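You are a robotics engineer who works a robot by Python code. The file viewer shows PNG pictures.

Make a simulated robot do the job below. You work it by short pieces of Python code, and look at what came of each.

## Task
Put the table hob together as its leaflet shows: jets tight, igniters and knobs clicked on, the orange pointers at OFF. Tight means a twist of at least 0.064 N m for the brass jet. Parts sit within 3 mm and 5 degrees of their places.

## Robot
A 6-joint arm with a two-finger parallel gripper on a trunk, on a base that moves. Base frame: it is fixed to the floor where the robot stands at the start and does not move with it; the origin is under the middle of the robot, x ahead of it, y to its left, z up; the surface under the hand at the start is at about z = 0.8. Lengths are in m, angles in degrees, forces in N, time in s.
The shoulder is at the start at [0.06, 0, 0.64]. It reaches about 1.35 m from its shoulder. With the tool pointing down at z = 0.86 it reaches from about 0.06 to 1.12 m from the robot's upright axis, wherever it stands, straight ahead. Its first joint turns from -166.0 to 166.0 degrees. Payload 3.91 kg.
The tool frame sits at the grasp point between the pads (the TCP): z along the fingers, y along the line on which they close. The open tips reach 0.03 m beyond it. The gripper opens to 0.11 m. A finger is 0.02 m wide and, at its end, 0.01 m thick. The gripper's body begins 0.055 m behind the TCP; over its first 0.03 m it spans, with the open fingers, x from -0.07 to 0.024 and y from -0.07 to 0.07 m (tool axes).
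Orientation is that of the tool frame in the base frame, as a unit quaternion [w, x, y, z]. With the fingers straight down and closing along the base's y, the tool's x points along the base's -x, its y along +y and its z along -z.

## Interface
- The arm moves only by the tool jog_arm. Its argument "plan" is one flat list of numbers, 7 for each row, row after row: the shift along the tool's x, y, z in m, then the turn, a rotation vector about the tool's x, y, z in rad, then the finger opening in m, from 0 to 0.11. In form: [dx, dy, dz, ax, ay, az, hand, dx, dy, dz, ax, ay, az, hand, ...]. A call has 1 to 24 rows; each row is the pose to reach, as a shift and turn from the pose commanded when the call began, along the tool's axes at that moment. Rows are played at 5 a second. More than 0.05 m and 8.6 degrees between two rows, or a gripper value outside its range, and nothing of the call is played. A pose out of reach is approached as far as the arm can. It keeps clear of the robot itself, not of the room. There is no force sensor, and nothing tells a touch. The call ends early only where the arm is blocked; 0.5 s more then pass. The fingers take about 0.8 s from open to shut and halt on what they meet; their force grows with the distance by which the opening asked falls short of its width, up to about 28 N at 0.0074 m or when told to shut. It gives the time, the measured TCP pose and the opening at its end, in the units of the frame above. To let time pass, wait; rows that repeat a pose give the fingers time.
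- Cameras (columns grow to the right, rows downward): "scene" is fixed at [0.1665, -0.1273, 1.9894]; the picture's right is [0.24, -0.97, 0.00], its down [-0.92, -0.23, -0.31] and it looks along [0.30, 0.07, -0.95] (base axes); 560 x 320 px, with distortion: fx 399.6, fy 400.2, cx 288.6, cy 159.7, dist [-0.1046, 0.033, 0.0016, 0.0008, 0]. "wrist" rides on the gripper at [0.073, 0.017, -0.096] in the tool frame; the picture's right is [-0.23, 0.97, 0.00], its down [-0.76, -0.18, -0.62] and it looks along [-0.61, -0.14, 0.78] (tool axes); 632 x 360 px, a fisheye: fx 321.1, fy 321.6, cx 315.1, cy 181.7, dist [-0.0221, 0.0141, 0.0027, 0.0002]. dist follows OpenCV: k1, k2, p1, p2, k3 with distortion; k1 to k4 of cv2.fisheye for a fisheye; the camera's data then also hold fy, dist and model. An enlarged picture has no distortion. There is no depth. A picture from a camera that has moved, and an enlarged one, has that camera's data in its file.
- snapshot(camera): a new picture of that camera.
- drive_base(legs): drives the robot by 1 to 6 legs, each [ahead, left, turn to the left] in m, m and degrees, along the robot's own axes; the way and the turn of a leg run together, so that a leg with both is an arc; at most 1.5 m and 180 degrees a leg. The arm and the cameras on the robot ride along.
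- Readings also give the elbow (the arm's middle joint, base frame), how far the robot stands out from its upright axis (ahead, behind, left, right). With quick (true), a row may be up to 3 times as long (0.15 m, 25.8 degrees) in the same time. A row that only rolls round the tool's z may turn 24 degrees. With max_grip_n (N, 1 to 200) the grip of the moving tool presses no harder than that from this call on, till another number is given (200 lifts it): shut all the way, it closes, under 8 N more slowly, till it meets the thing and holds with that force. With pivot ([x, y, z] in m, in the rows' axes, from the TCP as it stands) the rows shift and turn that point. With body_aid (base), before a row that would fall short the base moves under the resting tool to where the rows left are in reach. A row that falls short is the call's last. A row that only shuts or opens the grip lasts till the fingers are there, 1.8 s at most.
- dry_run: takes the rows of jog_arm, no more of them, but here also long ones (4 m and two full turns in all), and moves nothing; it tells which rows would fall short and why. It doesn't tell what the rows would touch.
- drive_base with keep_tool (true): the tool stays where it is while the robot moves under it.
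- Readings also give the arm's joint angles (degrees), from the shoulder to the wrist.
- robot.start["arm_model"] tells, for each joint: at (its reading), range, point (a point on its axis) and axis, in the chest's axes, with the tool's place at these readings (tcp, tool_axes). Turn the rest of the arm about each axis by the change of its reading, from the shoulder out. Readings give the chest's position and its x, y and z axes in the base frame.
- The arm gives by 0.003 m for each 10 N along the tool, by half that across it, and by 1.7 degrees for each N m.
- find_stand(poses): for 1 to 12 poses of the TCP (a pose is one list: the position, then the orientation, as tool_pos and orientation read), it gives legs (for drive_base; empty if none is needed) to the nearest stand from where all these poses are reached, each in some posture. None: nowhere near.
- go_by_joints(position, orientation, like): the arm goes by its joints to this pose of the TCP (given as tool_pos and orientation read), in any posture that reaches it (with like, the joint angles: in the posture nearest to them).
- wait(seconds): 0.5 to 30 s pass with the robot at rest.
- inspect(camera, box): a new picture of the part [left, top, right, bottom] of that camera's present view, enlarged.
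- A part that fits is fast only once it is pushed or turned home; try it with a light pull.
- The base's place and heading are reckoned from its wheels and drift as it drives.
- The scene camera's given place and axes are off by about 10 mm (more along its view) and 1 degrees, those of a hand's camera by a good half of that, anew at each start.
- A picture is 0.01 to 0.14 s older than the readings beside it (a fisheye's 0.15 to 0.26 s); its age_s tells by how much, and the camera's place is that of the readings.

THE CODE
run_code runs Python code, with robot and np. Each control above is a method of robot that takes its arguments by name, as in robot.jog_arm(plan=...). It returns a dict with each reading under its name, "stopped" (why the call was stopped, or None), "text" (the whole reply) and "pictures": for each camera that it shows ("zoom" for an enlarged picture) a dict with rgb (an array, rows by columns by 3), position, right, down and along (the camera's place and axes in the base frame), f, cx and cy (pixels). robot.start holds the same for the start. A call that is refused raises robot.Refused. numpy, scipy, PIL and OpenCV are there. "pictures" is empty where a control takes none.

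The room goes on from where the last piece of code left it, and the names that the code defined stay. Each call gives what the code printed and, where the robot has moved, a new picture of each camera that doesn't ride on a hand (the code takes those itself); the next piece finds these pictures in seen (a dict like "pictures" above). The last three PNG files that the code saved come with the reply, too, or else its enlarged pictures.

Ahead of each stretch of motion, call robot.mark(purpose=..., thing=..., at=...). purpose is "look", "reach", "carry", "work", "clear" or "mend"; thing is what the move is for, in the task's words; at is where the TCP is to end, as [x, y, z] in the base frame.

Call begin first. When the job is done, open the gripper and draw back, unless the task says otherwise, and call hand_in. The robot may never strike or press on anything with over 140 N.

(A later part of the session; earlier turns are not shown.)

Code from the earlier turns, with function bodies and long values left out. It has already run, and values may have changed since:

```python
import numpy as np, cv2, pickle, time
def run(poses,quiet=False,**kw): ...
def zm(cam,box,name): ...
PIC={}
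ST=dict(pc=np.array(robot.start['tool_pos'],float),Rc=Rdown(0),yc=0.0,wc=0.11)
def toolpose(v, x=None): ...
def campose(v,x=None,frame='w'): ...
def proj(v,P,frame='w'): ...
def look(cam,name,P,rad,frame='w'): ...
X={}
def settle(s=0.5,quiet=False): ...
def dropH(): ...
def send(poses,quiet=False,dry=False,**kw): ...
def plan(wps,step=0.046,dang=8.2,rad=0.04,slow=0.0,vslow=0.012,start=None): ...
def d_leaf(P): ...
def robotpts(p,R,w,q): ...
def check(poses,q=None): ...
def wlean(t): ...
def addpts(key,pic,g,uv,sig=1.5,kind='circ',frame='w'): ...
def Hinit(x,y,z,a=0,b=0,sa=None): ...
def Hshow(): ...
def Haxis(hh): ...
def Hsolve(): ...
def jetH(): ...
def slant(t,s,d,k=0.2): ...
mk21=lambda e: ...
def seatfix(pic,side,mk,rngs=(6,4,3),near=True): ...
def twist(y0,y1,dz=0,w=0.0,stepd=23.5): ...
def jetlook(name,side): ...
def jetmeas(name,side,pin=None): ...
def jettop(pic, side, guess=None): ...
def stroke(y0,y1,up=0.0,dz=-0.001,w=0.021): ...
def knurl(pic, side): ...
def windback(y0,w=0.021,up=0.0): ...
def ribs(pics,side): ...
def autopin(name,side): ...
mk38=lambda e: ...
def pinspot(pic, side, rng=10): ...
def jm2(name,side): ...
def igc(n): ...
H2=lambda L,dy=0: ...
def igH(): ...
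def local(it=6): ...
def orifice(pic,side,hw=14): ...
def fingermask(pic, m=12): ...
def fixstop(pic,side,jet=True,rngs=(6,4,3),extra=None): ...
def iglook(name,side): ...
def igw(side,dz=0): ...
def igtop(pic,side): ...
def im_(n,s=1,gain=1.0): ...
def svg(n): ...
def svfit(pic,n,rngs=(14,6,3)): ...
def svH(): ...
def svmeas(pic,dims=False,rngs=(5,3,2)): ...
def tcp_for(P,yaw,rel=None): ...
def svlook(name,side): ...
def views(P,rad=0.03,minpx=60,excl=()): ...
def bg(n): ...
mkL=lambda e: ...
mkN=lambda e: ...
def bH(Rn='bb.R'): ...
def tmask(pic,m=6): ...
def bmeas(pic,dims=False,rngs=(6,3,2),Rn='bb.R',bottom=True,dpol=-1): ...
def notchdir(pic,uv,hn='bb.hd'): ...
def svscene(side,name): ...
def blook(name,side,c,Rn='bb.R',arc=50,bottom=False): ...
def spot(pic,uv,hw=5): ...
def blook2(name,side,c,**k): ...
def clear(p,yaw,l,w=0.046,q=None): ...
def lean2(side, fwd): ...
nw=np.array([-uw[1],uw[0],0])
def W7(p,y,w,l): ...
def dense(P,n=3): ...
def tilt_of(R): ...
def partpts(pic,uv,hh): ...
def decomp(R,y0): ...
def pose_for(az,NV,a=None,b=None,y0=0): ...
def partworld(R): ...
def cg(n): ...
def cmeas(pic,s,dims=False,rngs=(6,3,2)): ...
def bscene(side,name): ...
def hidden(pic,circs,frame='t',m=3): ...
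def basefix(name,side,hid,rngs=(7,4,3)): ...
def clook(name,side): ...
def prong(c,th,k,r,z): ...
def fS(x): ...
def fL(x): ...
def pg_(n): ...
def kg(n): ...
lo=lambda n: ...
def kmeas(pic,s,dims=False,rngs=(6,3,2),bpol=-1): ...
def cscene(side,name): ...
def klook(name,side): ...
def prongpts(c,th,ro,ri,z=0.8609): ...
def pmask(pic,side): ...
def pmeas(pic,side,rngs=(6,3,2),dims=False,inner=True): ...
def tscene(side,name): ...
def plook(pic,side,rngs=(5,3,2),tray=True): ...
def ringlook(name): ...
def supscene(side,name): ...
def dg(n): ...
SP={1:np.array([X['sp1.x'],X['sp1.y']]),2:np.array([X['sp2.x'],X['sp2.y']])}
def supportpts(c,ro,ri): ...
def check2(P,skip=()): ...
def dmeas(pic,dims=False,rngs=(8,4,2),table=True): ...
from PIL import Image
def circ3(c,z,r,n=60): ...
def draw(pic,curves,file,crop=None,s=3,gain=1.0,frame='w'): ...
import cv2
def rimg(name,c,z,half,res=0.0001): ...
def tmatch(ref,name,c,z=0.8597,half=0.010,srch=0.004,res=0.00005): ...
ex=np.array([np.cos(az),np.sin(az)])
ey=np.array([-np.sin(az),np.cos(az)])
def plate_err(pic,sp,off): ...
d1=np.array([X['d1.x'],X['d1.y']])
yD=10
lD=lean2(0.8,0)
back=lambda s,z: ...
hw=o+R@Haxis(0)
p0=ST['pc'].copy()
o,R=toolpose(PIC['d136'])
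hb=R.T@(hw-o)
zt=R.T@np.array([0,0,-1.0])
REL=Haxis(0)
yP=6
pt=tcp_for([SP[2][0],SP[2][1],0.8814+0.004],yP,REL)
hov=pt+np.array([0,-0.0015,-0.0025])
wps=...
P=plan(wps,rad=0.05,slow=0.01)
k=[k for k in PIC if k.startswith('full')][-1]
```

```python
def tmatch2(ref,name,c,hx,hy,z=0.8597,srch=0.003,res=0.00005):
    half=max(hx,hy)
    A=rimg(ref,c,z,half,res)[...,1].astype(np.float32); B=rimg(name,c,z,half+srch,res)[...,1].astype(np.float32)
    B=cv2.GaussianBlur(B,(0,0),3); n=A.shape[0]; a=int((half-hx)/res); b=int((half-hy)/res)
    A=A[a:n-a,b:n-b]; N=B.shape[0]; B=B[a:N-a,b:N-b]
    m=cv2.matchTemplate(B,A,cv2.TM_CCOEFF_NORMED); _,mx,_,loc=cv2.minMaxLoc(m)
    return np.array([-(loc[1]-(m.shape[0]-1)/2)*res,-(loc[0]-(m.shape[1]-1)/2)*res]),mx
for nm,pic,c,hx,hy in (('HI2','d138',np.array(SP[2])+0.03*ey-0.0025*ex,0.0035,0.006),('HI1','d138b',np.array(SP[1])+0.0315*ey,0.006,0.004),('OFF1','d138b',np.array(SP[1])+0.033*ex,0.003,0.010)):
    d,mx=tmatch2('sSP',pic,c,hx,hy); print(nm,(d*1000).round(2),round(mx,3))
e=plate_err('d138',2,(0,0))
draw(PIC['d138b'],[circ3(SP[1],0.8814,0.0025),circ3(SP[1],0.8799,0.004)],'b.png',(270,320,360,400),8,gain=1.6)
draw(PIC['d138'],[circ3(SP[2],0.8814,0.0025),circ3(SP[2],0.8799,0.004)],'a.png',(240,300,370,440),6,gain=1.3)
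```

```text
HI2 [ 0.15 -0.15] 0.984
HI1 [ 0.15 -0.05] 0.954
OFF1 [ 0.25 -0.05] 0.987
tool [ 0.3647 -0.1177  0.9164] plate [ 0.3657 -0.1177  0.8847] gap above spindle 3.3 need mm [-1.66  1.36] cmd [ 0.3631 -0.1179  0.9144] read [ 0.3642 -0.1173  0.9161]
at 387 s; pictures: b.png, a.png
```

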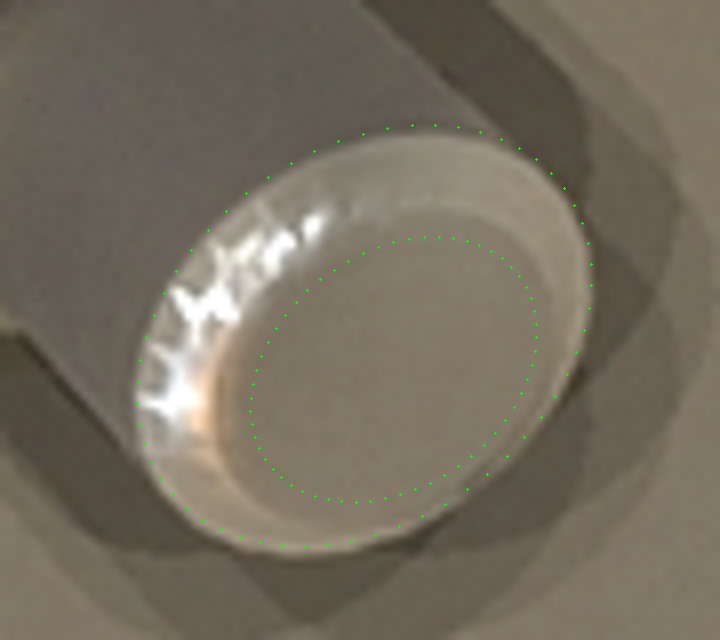

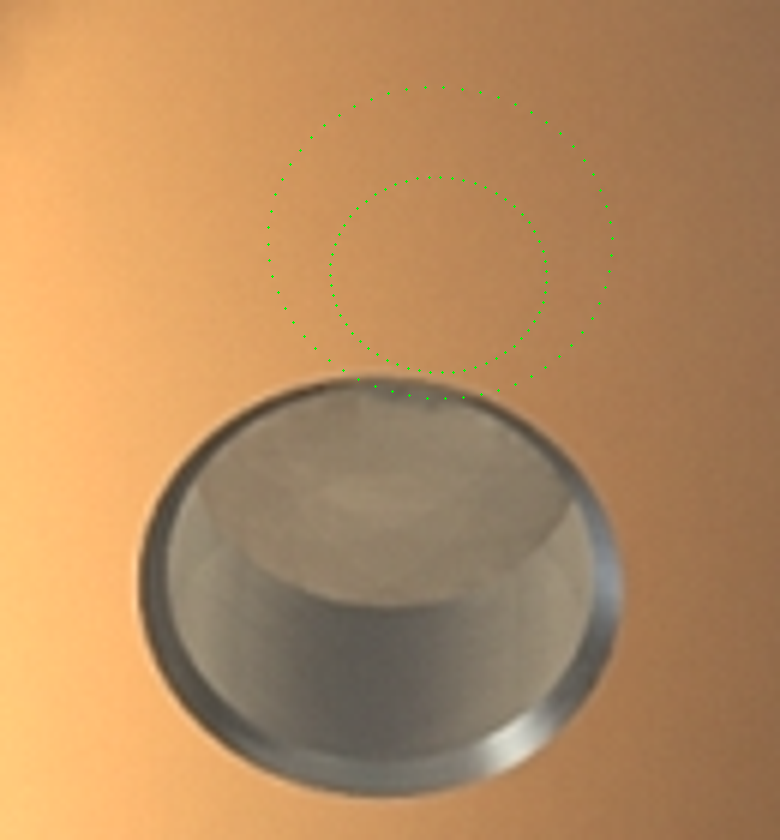

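```python
pc=ST['pc']+np.array([-0.0015,0.0019,-0.0016])
send([(pc,yP,0)]); settle()
look('wrist','d139',[SP[2][0],SP[2][1],0.888],0.04)
look('wrist','d139b',[SP[1][0]+0.01,SP[1][1],0.868],0.045)
ds=[]
for nm,pic,c,hx,hy in (('HI2','d139',np.array(SP[2])+0.03*ey-0.0035*ex,0.0025,0.006),('HI1','d139b',np.array(SP[1])+0.0315*ey,0.006,0.004),('OFF1','d139b',np.array(SP[1])+0.033*ex,0.003,0.010)):
    d,mx=tmatch2('sSP',pic,c,hx,hy); print(nm,(d*1000).round(2),round(mx,3)); ds.append(d)
e=plate_err('d139',2,np.median(ds,0))
Image.fromarray(PIC['d139']['rgb']).save('a.png')
```

```text
t 387.7 p [ 0.3625 -0.1161  0.9143] yaw 6.0 w 0.0451 err mm [ 0.9 -0.1  1.5] deg [-0.23  0.1  -0.04] j [20.8, -26.4, 0.0, 128.7, -0.2, 77.6, -26.9] 
t 388.2 p [ 0.3623 -0.1162  0.9145] yaw 6.0 w 0.0451 err mm [ 0.7 -0.2  1.7] deg [-0.23  0.1  -0.04] j [20.9, -26.4, 0.0, 128.7, -0.2, 77.6, -27.0] 
HI2 [-0.15 -0.3 ] 0.965
HI1 [ 0.1  -0.35] 0.957
OFF1 [-0.05 -0.45] 0.981
tool [ 0.3624 -0.1158  0.9141] plate [ 0.3633 -0.1158  0.8824] gap above spindle 1.0 need mm [ 0.63 -0.88] cmd [ 0.3616 -0.116   0.9128] read [ 0.3623 -0.1162  0.9145]
at 388 s; pictures: scene, a.png
```

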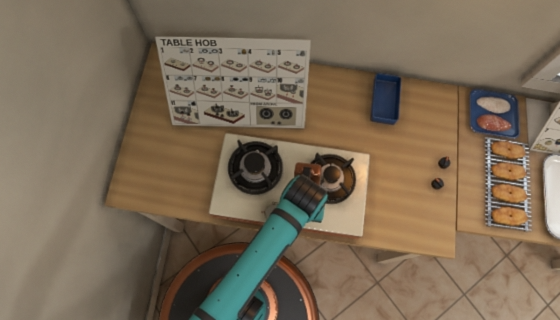

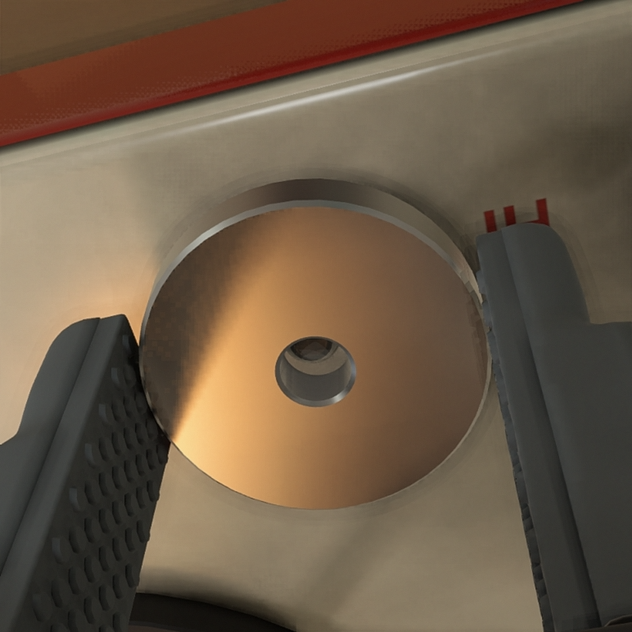

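```python
p0=ST['pc']+np.array([0.0002,-0.0011,0])
send([(p0+np.array([0,0,-dz]),yP,0) for dz in (0.0012,0.004,0.009,0.015,0.020,0.0232)]); settle()
look('wrist','d140',[SP[2][0],SP[2][1],0.867],0.04)
e=plate_err('d140',2,(0,0))
Image.fromarray(PIC['d140']['rgb']).save('a.png')
```

```text
t 389.7 p [ 0.3626 -0.1174  0.8934] yaw 6.0 w 0.0451 err mm [ 0.8 -0.3  3.8] deg [-0.23  0.1  -0.04] j [21.1, -25.9, 0.0, 130.7, -0.2, 75.2, -27.2] 
t 390.2 p [ 0.3626 -0.1174  0.8933] yaw 6.0 w 0.0451 err mm [ 0.8 -0.3  3.7] deg [-0.23  0.1  -0.04] j [21.1, -25.9, 0.0, 130.7, -0.2, 75.2, -27.2] 
tool [ 0.3634 -0.1176  0.8933] plate [ 0.3644 -0.1176  0.8616] gap above spindle -19.8 need mm [-0.38  1.28] cmd [ 0.3618 -0.1171  0.8896] read [ 0.3626 -0.1174  0.8933]
at 390 s; pictures: scene, a.png
```

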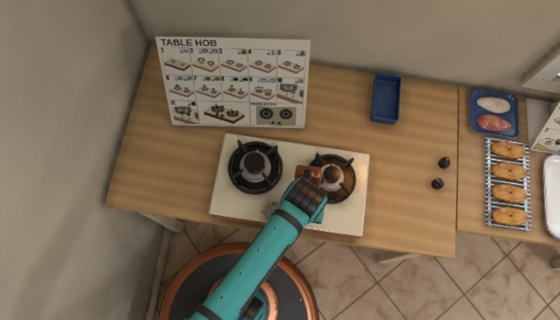

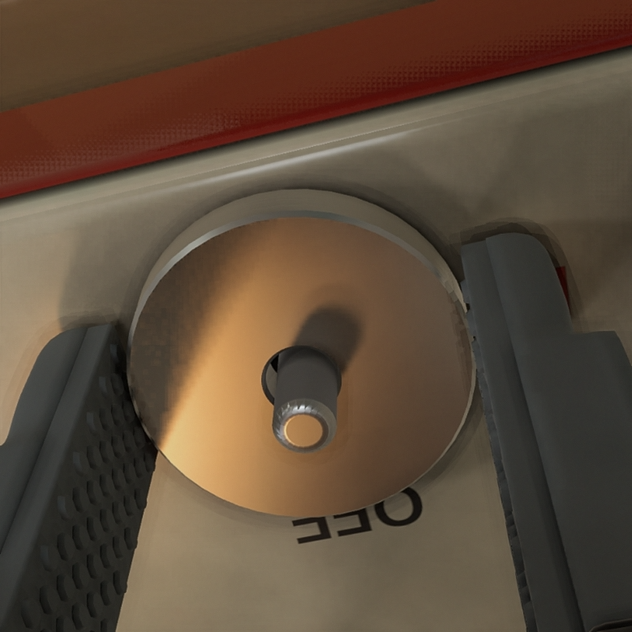

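```python
KN={1:np.array([0.580,-0.502]),2:np.array([0.655,-0.519])}
for i in (1,2):
    look('scene','sKN%d'%i,[KN[i][0],KN[i][1],0.815],0.03)
    print(PIC['sKN%d'%i]['rgb'].shape, PIC['sKN%d'%i].get('f'), views([KN[i][0],KN[i][1],0.815],0.02,25))
ims=[Image.fromarray(PIC['sKN%d'%i]['rgb']) for i in (1,2)]
for im,f in zip(ims,('a.png','b.png')):
    a=np.clip((np.array(im)/255.)**0.6*255,0,255).astype(np.uint8)
    Image.fromarray(a).resize((im.width*3,im.height*3),Image.BICUBIC).save(f)
```

```text
(318, 560, 3) 5779.9 [('w0a', 26, [90.0, 496.0]), ('w0f', 35, [152.0, 228.0]), ('w1c', 89, [311.0, 231.0]), ('full3', 34, [155.0, 78.0]), ('w2k', 111, [287.0, 178.0]), ('full203', 30, [477.0, 145.0]), ('full205', 30, [479.0, 147.0])]
(318, 560, 3) 5779.9 [('w0f', 31, [259.0, 342.0]), ('w1c', 75, [372.0, 547.0]), ('w1e', 62, [52.0, 193.0]), ('full3', 29, [187.0, 193.0]), ('w2k', 83, [405.0, 505.0]), ('w3a', 68, [45.0, 491.0]), ('w3b', 68, [45.0, 491.0]), ('w4a', 69, [42.0, 489.0]), ('w5a', 68, [42.0, 491.0]), ('w7s', 55, [197.0, 618.0]), ('full13', 25, [110.0, 114.0]), ('full15', 27, [85.0, 144.0]), ('k82b', 232, [263.0, 54.0])]
at 390 s; pictures: a.png, b.png
```

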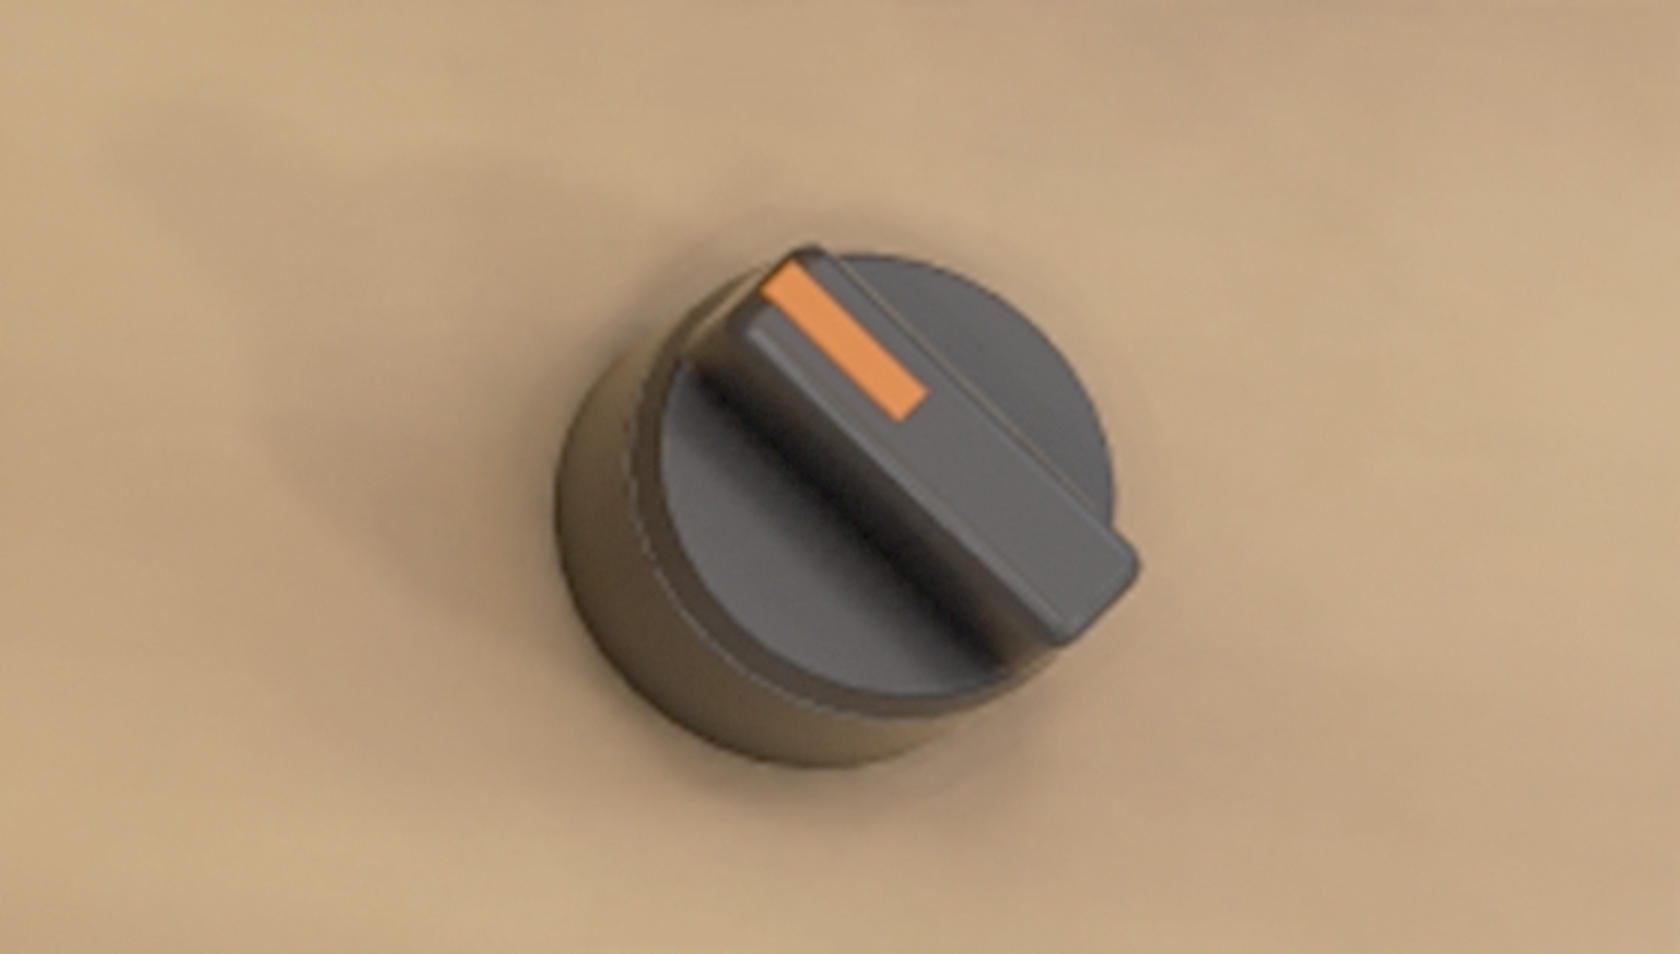

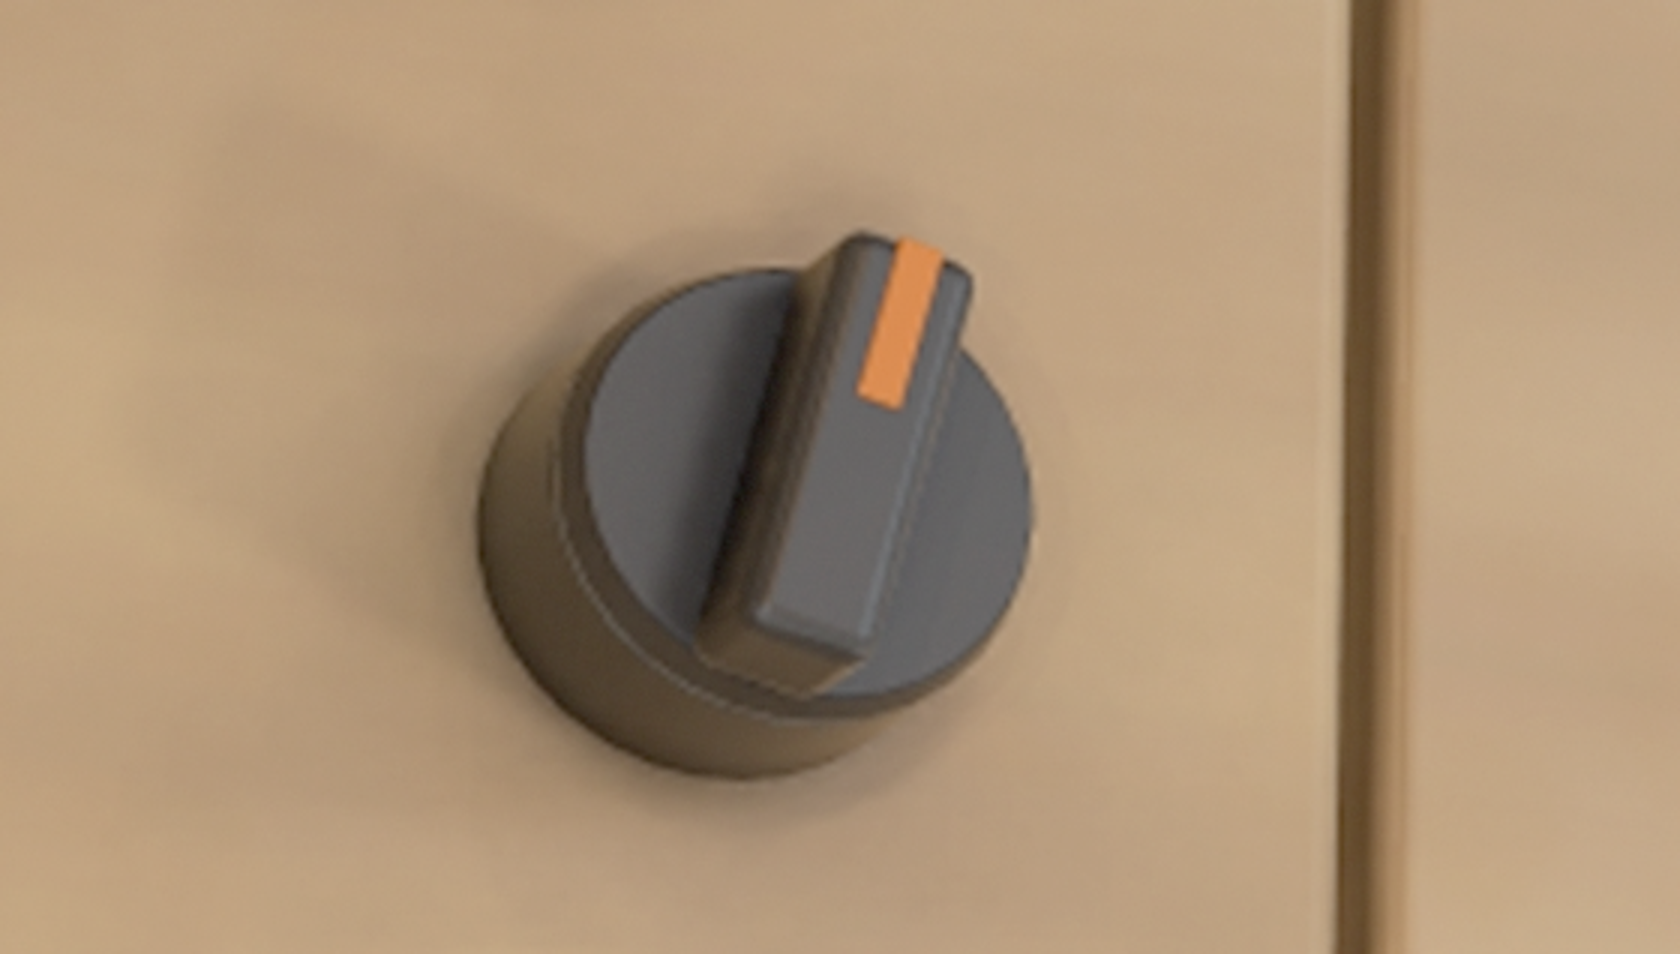

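```python
def gam(a,g=0.55): return np.clip((np.asarray(a)/255.)**g*255,0,255).astype(np.uint8)
def cropP(name,P,rad,size=600,g=0.55):
    v=PIC[name]; o,R=campose(v); u=proj(v,[P,np.array(P)+rad*R[:,0]]); s=np.linalg.norm(u[1]-u[0])
    box=(int(u[0,0]-s),int(u[0,1]-s),int(u[0,0]-s)+int(2*s),int(u[0,1]-s)+int(2*s))
    return Image.fromarray(gam(v['rgb'],g)).crop(box).resize((size,size),Image.BICUBIC),box
ims=[cropP(n,[KN[i][0],KN[i][1],0.815],0.03)[0] for n,i in (('w2k',1),('w1c',1),('w2k',2),('k82b',2))]
Image.fromarray(np.vstack([np.hstack(ims[:2]),np.hstack(ims[2:])])).save('a.png')
Image.fromarray(gam(PIC['k82b']['rgb'])).save('b.png')
```

```text
at 390 s; pictures: a.png, b.png
```

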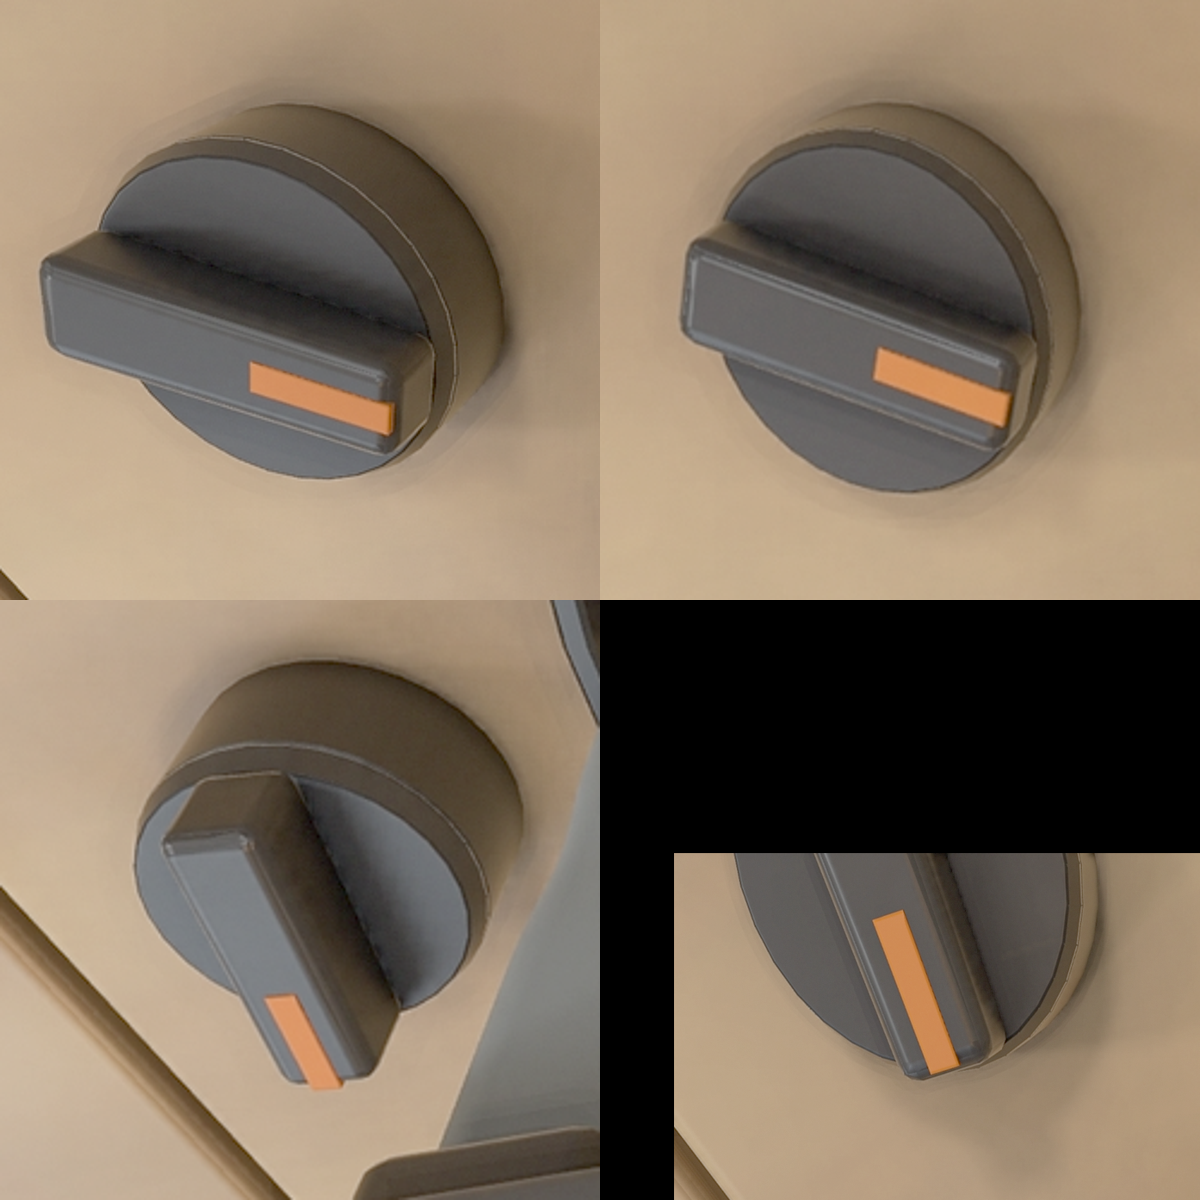

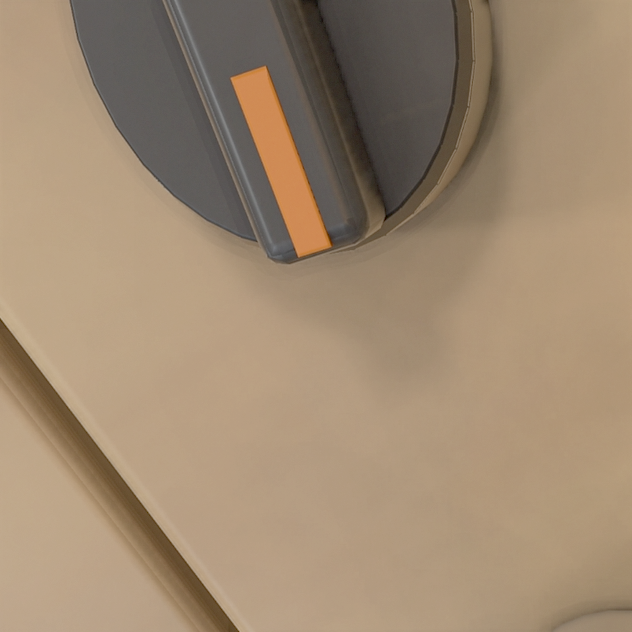

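```python
from scipy.optimize import least_squares
from scipy.ndimage import map_coordinates, gaussian_filter
KD=dict(R=0.018,R2=0.017,h1=0.015,h2=0.018,h3=0.028,a0=0.004,a1=0.0165,b=0.0016,L=0.0165,W=0.005)
def stripe(name,uv,rad):
    a=PIC[name]['rgb'].astype(np.float32); s=(a[...,0]-a[...,2])/(a.sum(-1)+30)*np.minimum(1,a[...,0]/60)
    x0,y0=max(0,int(uv[0]-rad)),max(0,int(uv[1]-rad)); sub=s[y0:int(uv[1]+rad),x0:int(uv[0]+rad)]
    U=4; sub=cv2.resize(sub,None,fx=U,fy=U,interpolation=cv2.INTER_CUBIC)
    c=sub[int((uv[1]-y0)*U),int((uv[0]-x0)*U)]; top=np.percentile(sub,99.5)
    m=(sub>0.72*top).astype(np.uint8); n,lab,st,ce=cv2.connectedComponentsWithStats(m)
    k=1+np.argmax(st[1:,4]); m=(lab==k).astype(np.uint8)
    C=max(cv2.findContours(m,cv2.RETR_EXTERNAL,cv2.CHAIN_APPROX_NONE)[0],key=len); hull=cv2.convexHull(C)
    for eps in np.linspace(1,80,200):
        q=cv2.approxPolyDP(hull,eps,True)
        if len(q)<=4: break
    q=q[:,0].astype(float); C=C[:,0].astype(float); Ls=[]
    for i in range(4):
        p0,p1=q[i],q[(i+1)%4]; d=(p1-p0); Ln=np.linalg.norm(d); d/=Ln; nn=np.array([-d[1],d[0]])
        t=(C-p0)@d; e=(C-p0)@nn; S=C[(t>0.2*Ln)&(t<0.8*Ln)&(abs(e)<3*U)]
        mu=S.mean(0); v=np.linalg.svd(S-mu)[2][1]; Ls.append((v,v@mu))
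    cs=[np.linalg.solve(np.array([Ls[i-1][0],Ls[i][0]]),np.array([Ls[i-1][1],Ls[i][1]])) for i in range(4)]
    return (np.array(cs)+0.5)/U-0.5+np.array([x0,y0])
def kpose(x,y,z,az): 
    c,s=np.cos(az),np.sin(az); return np.array([x,y,z]),np.array([[c,-s,0],[s,c,0],[0,0,1.]])
def kstripe(D): return np.array([[D['a0'],D['b'],D['h3']],[D['a1'],D['b'],D['h3']],[D['a1'],-D['b'],D['h3']],[D['a0'],-D['b'],D['h3']]])
K0={1:[0.580,-0.502,np.radians(60)],2:[0.655,-0.519,np.radians(0)]}
SC={}
for i,names in ((1,('sKN1','w2k','w1c')),(2,('sKN2','w2k','w1c','k82b'))):
    o,R=kpose(K0[i][0],K0[i][1],0.8,K0[i][2])
    for n in names:
        u=proj(PIC[n],o+kstripe(KD)@R.T); rad=np.linalg.norm(u[0]-u[1])*1.3
        try:
            cs=stripe(n,u.mean(0),rad)
            # order by best cyclic match
            best=min(([np.roll(c,k,0) for c in (cs,cs[::-1]) for k in range(4)]),key=lambda c:np.sum(((c-c.mean(0))-(u-u.mean(0)))**2))
            SC[(i,n)]=best; print(i,n,best.round(1).tolist(),u.mean(0).round())
        except Exception as ex_: print(i,n,'fail',ex_)
def res(p):
    D=dict(KD); D.update(a0=0.004,a1=p[6],b=p[7],h3=p[8]); r=[]
    for (i,n),cs in SC.items():
        o,R=kpose(p[3*i-3],p[3*i-2],0.8,p[3*i-1]); u=proj(PIC[n],o+kstripe(D)@R.T)
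        sc=np.linalg.norm(u[0]-u[1])/12.5
        d=(u-cs)/sc; r+= list((d-d.mean(0)).ravel()/0.1)+list(d.mean(0)/0.4)
    return np.array(r)
s=least_squares(res,K0[1]+K0[2]+[0.0165,0.0016,0.028],x_scale=[1e-3,1e-3,0.02]*2+[1e-3]*3); print(s.x.round(4),np.degrees(s.x[[2,5]]),res(s.x).reshape(-1,10).round(1))
```

```text
1 sKN1 [[298.9, 140.6], [251.8, 94.8], [262.2, 85.0], [308.2, 130.0]] [261. 113.]
1 w2k [[258.5, 210.6], [338.5, 236.5], [337.7, 252.7], [258.4, 227.6]] [316. 220.]
1 w1c [[300.8, 251.0], [360.8, 273.2], [357.6, 287.9], [298.6, 266.2]] [344. 260.]
2 sKN2 [[284.9, 130.8], [300.0, 77.9], [313.9, 83.8], [298.8, 136.3]] [307.  97.]
2 w2k [[401.5, 542.6], [421.8, 582.4], [409.2, 582.4], [389.1, 544.1]] [408. 573.]
2 w1c [[376.2, 571.3], [381.5, 589.0], [374.6, 604.4], [364.6, 572.1]] [376. 604.]
2 k82b [[266.0, 64.6], [332.2, 247.2], [297.9, 257.8], [229.4, 77.2]] [289. 199.]
[ 0.5802 -0.5055  0.9764  0.6521 -0.5167 -0.1212  0.0164  0.0015  0.0278] [55.94607071 -6.94285621] [[ -2.9  -3.2   3.    1.4   1.8   2.4  -1.9  -0.6  -0.2   1. ]
 [  2.4   0.9  -2.4  -0.4  -2.6  -0.8   2.6   0.3   0.1  -0.8]
 [  2.6   1.7  -3.    0.4  -1.9  -1.5   2.4  -0.5  -0.5  -0.7]
 [  0.5  -0.6  -0.4   2.   -0.4   0.    0.4  -1.4   0.4   1. ]
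 [  0.9   1.7  -0.7  -2.7   0.    0.3  -0.3   0.7   0.3  -0.5]
 [ -7.7 -24.9  13.7  44.5   1.5   4.3  -7.5 -23.8   0.9   6.1]
 [ -0.2   0.6  -0.4  -0.5   0.1  -0.5   0.4   0.4  -0.1  -1.8]]
at 390 s; pictures: none, as the robot has not moved
```

```python
SC.pop((2,'w1c'))
s=least_squares(res,s.x,x_scale=[1e-3,1e-3,0.02]*2+[1e-3]*3); print(s.x.round(4),np.degrees(s.x[[2,5]]))
KD.update(a1=s.x[6],b=s.x[7],h3=s.x[8]); K0={1:list(s.x[:3]),2:list(s.x[3:6])}
def kcurves(D,n=72):
    a=np.linspace(0,2*np.pi,n,endpoint=False); c=lambda r,h:np.c_[r*np.cos(a),r*np.sin(a),np.full(n,h)]
    t=np.linspace(0,1,10)[:,None]; S=kstripe(D); st=np.vstack([S[i]+(S[(i+1)%4]-S[i])*t for i in range(4)])
    B=np.array([[D['L'],D['W']],[-D['L'],D['W']],[-D['L'],-D['W']],[D['L'],-D['W']]]); t=np.linspace(0,1,16)[:,None]
    bar=np.vstack([np.c_[B[i]+(B[(i+1)%4]-B[i])*t,np.full(16,h)] for i in range(4) for h in (D['h2'],)])
    return [c(D['R'],0),c(D['R'],D['h1']),c(D['R2'],D['h2']),st,bar]
def kdraw(name,o,R,size=600,rad=0.028,frame='w',g=0.55,D=None):
    v=PIC[name]; D=D or KD
    u=proj(v,np.vstack([o+R@np.array([0,0,0.014]),o+kcurves(D)[1]@R.T]),frame); s_=np.linalg.norm(u[1:]-u[0],axis=1).max()*rad/0.018
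    box=(int(u[0,0]-s_),int(u[0,1]-s_),int(u[0,0]-s_)+int(2*s_),int(u[0,1]-s_)+int(2*s_))
    vv=dict(v); vv['rgb']=gam(v['rgb'],g)
    return draw(vv,[o+C@R.T for C in kcurves(D)],None,box,size/int(2*s_),frame=frame).resize((size,size))
def kshow():
    ims=[kdraw(n,*kpose(K0[i][0],K0[i][1],0.8,K0[i][2])) for n,i in (('w2k',1),('sKN1',1),('w2k',2),('sKN2',2))]
    Image.fromarray(np.vstack([np.hstack(ims[:2]),np.hstack(ims[2:])])).save('a.png')
kshow()
```

```text
[ 0.5805 -0.506   0.9807  0.6526 -0.517  -0.1262  0.0168  0.0016  0.0273] [56.1879656  -7.22947274]
at 390 s; pictures: a.png
```

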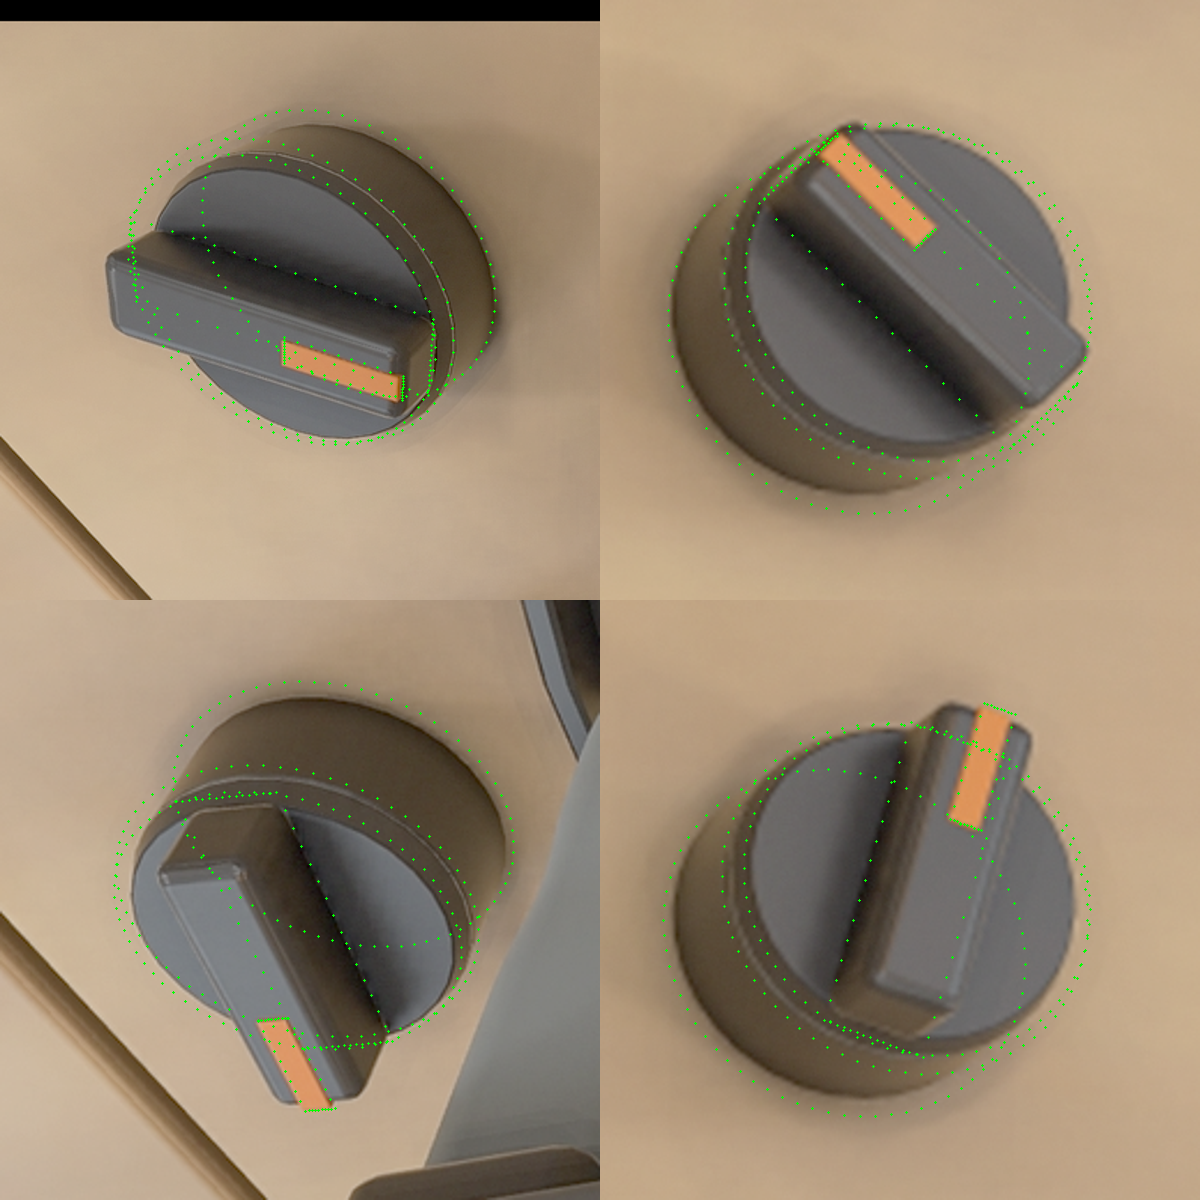

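```python
def kfeat(name,o,R,D,frame='w',use=('bot','topf','topn','str','sh')):
    # returns list of (kind, param) features that are visible
    v=PIC[name]; oc,Rc=campose(v)
    if frame=='t':
        ot,Rt=toolpose(v); oc=Rt.T@(oc-ot)
    c=R.T@(oc-o); ac=np.arctan2(c[1],c[0]); F=[]
    def blocked(P):   # ray from P to the camera passes through the bar?
        t=np.linspace(0,1,30)[1:,None]*(D['h3']+0.001-P[2])/(c[2]-P[2]); Q=P+(c-P)*t
        return ((abs(Q[:,0])<D['L']+0.0012)&(abs(Q[:,1])<D['W']+0.0012)&(Q[:,2]>D['h2']-0.001)).any()
    for da in np.radians(np.arange(-180,180,5)):
        a=ac+da; d=abs(np.degrees(da))
        for kind,ok in (('bot',d<72),('topf',d>105),('topn',d<60),('sh',d<55)):
            if ok and kind in use and not blocked(kpt(kind,a,D)[0]): F.append((kind,a))
    if 'str' in use:
        for e in range(4):
            for t in np.linspace(0.2,0.8,9 if e%2==0 else 3): F.append(('str',(e,t)))
    return F
def kpt(kind,a,D):
    if kind=='str':
        S=kstripe(D); e,t=a; P=S[e]+(S[(e+1)%4]-S[e])*t; T=S[(e+1)%4]-S[e]; T=T/np.linalg.norm(T); N=np.array([-T[1],T[0],0]); return P,T,N
    r,h={'bot':(D['R'],0.0002),'sh':(D['R'],D['h1']),'topf':(D['R2'],D['h2']),'topn':(D['R2'],D['h2'])}[kind]
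    N=np.array([np.cos(a),np.sin(a),0]); return r*N+np.array([0,0,h]),np.array([-N[1],N[0],0]),N
def kedges(name,o,R,D,rng,frame='w',use=('bot','topf','topn','str','sh'),mask=None):
    v=PIC[name]; a=gaussian_filter(v['rgb'].astype(float),(0.7,0.7,0)); Lm=np.log(a.sum(-1)+20); Or=(a[...,0]-a[...,2]); Bl=np.log(a[...,2]+8)
    F=kfeat(name,o,R,D,frame,use); out=[]; H_,W_=Lm.shape
    for kind,par in F:
        P,T,N=kpt(kind,par,D); u=proj(v,o+np.array([P,P+1e-4*T,P+1e-4*N])@R.T,frame)
        t=u[1]-u[0]; n=np.array([-t[1],t[0]])/np.linalg.norm(t); n*=np.sign(n@(u[2]-u[0])); sc=max(np.linalg.norm(t),np.linalg.norm(u[2]-u[0]))*10  # px per mm
        if not(8<u[0,0]<W_-8 and 8<u[0,1]<H_-8): continue
        if mask is not None and mask(u[0],kind): continue
        rr=min(rng,0.9) if kind in('topn','sh') else rng
        s_=np.arange(-rr*sc-1.5,rr*sc+1.51,0.25); Q=u[0]+s_[:,None]*n
        f=lambda I:map_coordinates(I,[Q[:,1],Q[:,0]],order=1,mode='nearest')
        if kind=='str': g=-np.gradient(f(Or))/60
        elif kind=='topn': g=-np.gradient(f(Bl))
        elif kind=='sh': y=gaussian_filter(f(Lm),2); g=-np.gradient(np.gradient(y))*6
        else: g=np.gradient(f(Lm))
        g=gaussian_filter(g,1.5); k=np.argmax(g[4:-4])+4
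        if g[k]<0.004 or k in(4,len(g)-5): continue
        dk=0.5*(g[k-1]-g[k+1])/(g[k-1]-2*g[k]+g[k+1]-1e-12)
        out.append((kind,par,u[0]+(s_[k]+0.25*dk)*n,n,sc))
    return out
def kres(name,E,o,R,D,frame='w'):
    P=np.array([kpt(k,p,D)[0] for k,p,*_ in E]); u=proj(PIC[name],o+P@R.T,frame)
    return np.array([(u[i]-e[2])@e[3]/e[4] for i,e in enumerate(E)])   # mm
KD.update(R=0.017,R2=0.016,a0=0.003,a1=0.0158,L=0.0156,h1=0.015,h2=0.0178)
for i in (1,2): K0[i][0]+=0.001*np.cos(K0[i][2]); K0[i][1]+=0.001*np.sin(K0[i][2])
VW=[(1,'sKN1'),(1,'w2k'),(1,'w1c'),(2,'sKN2'),(2,'w2k'),(2,'k82b')]
dn=['R','R2','h1','h2','h3','a0','a1','b']
off=np.zeros((len(VW),3))
for rng in (1.5,0.8,0.5,0.4):
    E=[kedges(n,kpose(K0[i][0],K0[i][1],0.8,K0[i][2])[0]+off[j],kpose(0,0,0,K0[i][2])[1],KD,rng) for j,(i,n) in enumerate(VW)]
    def rs(p,split=False):
        D=dict(KD); D.update(zip(dn,p[6:14])); of=p[14:].reshape(-1,3); r=[]
        for j,(i,n) in enumerate(VW):
            o,R=kpose(p[3*i-3],p[3*i-2],0.8,p[3*i-1]); r.append(kres(n,E[j],o+of[j],R,D)/0.08)
        if split: return r
        return np.r_[np.concatenate(r),of.ravel()/0.0005]
    s=least_squares(rs,np.r_[K0[1],K0[2],[KD[k] for k in dn],off.ravel()],x_scale=[1e-3,1e-3,0.02]*2+[1e-3]*(8+off.size),loss='soft_l1')
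    K0={1:list(s.x[:3]),2:list(s.x[3:6])}; KD.update(zip(dn,s.x[6:14])); off=s.x[14:].reshape(-1,3)
    print({k:round(v*1000,2) for k,v in KD.items()},np.round(s.x[:6],4),np.degrees(s.x[[2,5]]).round(1),[(len(r),round(float(np.median(abs(r)))*0.08,3)) for r in rs(s.x,True)])
print((off*1000).round(2)); kshow()
```

```text
{'R': np.float64(16.92), 'R2': np.float64(15.85), 'h1': np.float64(14.55), 'h2': np.float64(17.6), 'h3': np.float64(27.76), 'a0': np.float64(2.94), 'a1': np.float64(15.58), 'b': np.float64(1.56), 'L': 15.6, 'W': 5.0} [ 0.5811 -0.505   0.9834  0.6534 -0.5171 -0.1227] [56.3 -7. ] [(116, 0.029), (108, 0.028), (109, 0.025), (108, 0.033), (104, 0.034), (72, 0.042)]
{'R': np.float64(16.97), 'R2': np.float64(15.85), 'h1': np.float64(14.53), 'h2': np.float64(17.51), 'h3': np.float64(27.65), 'a0': np.float64(2.95), 'a1': np.float64(15.57), 'b': np.float64(1.56), 'L': 15.6, 'W': 5.0} [ 0.5811 -0.505   0.9828  0.6535 -0.517  -0.1234] [56.3 -7.1] [(115, 0.031), (104, 0.027), (110, 0.029), (108, 0.033), (102, 0.032), (74, 0.045)]
{'R': np.float64(16.97), 'R2': np.float64(15.85), 'h1': np.float64(14.53), 'h2': np.float64(17.5), 'h3': np.float64(27.64), 'a0': np.float64(2.95), 'a1': np.float64(15.57), 'b': np.float64(1.56), 'L': 15.6, 'W': 5.0} [ 0.5811 -0.505   0.9826  0.6535 -0.517  -0.1238] [56.3 -7.1] [(115, 0.028), (103, 0.026), (109, 0.029), (108, 0.033), (102, 0.032), (71, 0.05)]
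{'R': np.float64(16.97), 'R2': np.float64(15.85), 'h1': np.float64(14.53), 'h2': np.float64(17.5), 'h3': np.float64(27.64), 'a0': np.float64(2.95), 'a1': np.float64(15.57), 'b': np.float64(1.56), 'L': 15.6, 'W': 5.0} [ 0.5811 -0.505   0.9826  0.6535 -0.517  -0.1237] [56.3 -7.1] [(115, 0.028), (103, 0.026), (109, 0.029), (108, 0.033), (102, 0.032), (71, 0.05)]
[[ 0.11 -0.02 -0.08]
 [-0.01 -0.27  0.  ]
 [-0.1   0.29  0.37]
 [ 0.01  0.28 -0.08]
 [-0.18 -0.1   0.12]
 [ 0.17 -0.15  0.14]]
at 390 s; pictures: a.png
```

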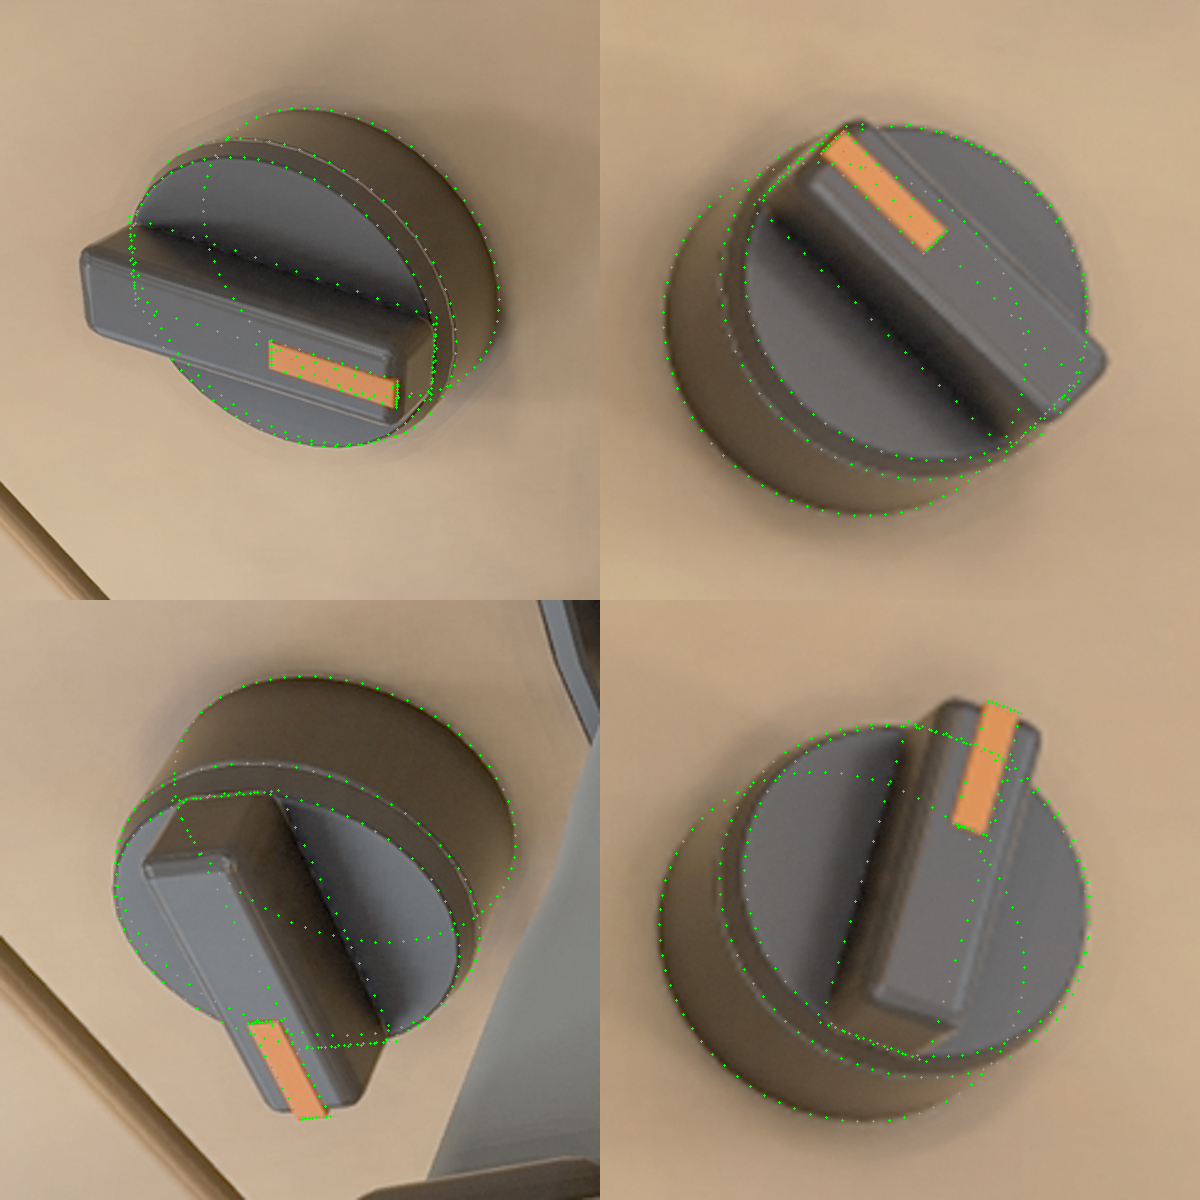

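```python
pc=ST['pc'].copy(); p1=pc+np.array([0,0,-0.0018])
k1=np.array(K0[1][:2]); yK=float(np.degrees(K0[1][2]))
wps=[(pc[0],pc[1],0.935,yP,0.058,0,0),(0.405,-0.27,0.945,25,0.035,0,0),(k1[0]-0.012,k1[1]+0.016,0.895,yK,0.022,0,0),(k1[0],k1[1],0.860,yK,0.022,0,0)]
P=plan(wps,rad=0.04,slow=0.01,start=(p1[0],p1[1],p1[2],yP,0.058,0,0))
for p in P: print(np.round(p[0],4),round(p[1],1),round(p[2],3),np.round(p[3],2))
check2(P); check(P)
```

```text
[ 0.3622 -0.1183  0.9073] 6.1 0.058 [0. 0.]
[ 0.3696 -0.1447  0.9358] 9.4 0.054 [0. 0.]
[ 0.3818 -0.1877  0.9396] 14.8 0.047 [0. 0.]
[ 0.394  -0.2309  0.9424] 20.1 0.041 [0. 0.]
[ 0.4104 -0.2726  0.9422] 25.5 0.036 [0. 0.]
[ 0.4348 -0.3098  0.9359] 30.7 0.033 [0. 0.]
[ 0.4613 -0.3451  0.9278] 35.7 0.031 [0. 0.]
[ 0.4878 -0.3805  0.9198] 40.8 0.028 [0. 0.]
[ 0.5143 -0.4159  0.9117] 45.8 0.026 [0. 0.]
[ 0.5408 -0.4513  0.9036] 50.9 0.024 [0. 0.]
[ 0.5659 -0.4847  0.8889] 55.2 0.022 [0. 0.]
[ 0.5776 -0.5003  0.8697] 56.2 0.022 [0. 0.]
[ 0.5811 -0.505   0.86  ] 56.3 0.022 [0. 0.]
{'supL': (0.0692, 'copper', 0.0), 'supS': (0.0408, 'fing', 4.3), 'hob': (0.0242, 'fing', 0.0)}
13 rows {'wall': (0.3971, 'fore', 0), 'back': (0.2707, 'copper', 12), 'leaf': (0.2298, 'copper', 0)} j7 -100..-27 end [  44.1   14.6   94.8   -0.    70.6 -100.4]
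at 390 s; pictures: none, as the robot has not moved
```

```python
robot.mark(purpose='clear',thing='dial plate on the right spindle',at=[float(pc[0]),float(pc[1]),0.93])
send([(p1,yP,0),(p1,yP,0.058)]+P[:1])
robot.mark(purpose='reach',thing='first knob',at=[float(k1[0]),float(k1[1]),0.848])
run(P[1:]); settle()
look('wrist','n141',[k1[0],k1[1],0.818],0.035)
kdraw('n141',*kpose(K0[1][0],K0[1][1],0.8,K0[1][2]),size=1000,rad=0.034).save('a.png')
zm('scene',[252,194,316,230],'sSPc'); im=Image.fromarray(PIC['sSPc']['rgb']); im.resize((im.width*2,im.height*2),Image.BICUBIC).save('b.png')
```

```text
t 391.6 p [ 0.3625 -0.1175  0.9097] yaw 6.0 w 0.0582 err mm [0.3 0.8 2.4] deg [-0.23  0.1  -0.18] j [21.2, -26.2, 0.0, 129.0, -0.2, 77.2, -27.3] 
t 395.4 p [ 0.5817 -0.5064  0.8634] yaw 56.3 w 0.0224 err mm [ 0.6 -1.4  3.4] deg [-0.16  0.05  0.01] j [44.2, 14.1, 0.0, 94.6, -0.1, 71.0, -100.4] 
t 395.9 p [ 0.5818 -0.5064  0.8634] yaw 56.3 w 0.0224 err mm [ 0.7 -1.4  3.4] deg [-0.16  0.05  0.01] j [44.2, 14.1, 0.0, 94.6, -0.1, 71.0, -100.4]
at 396 s; pictures: scene, a.png, b.png
```

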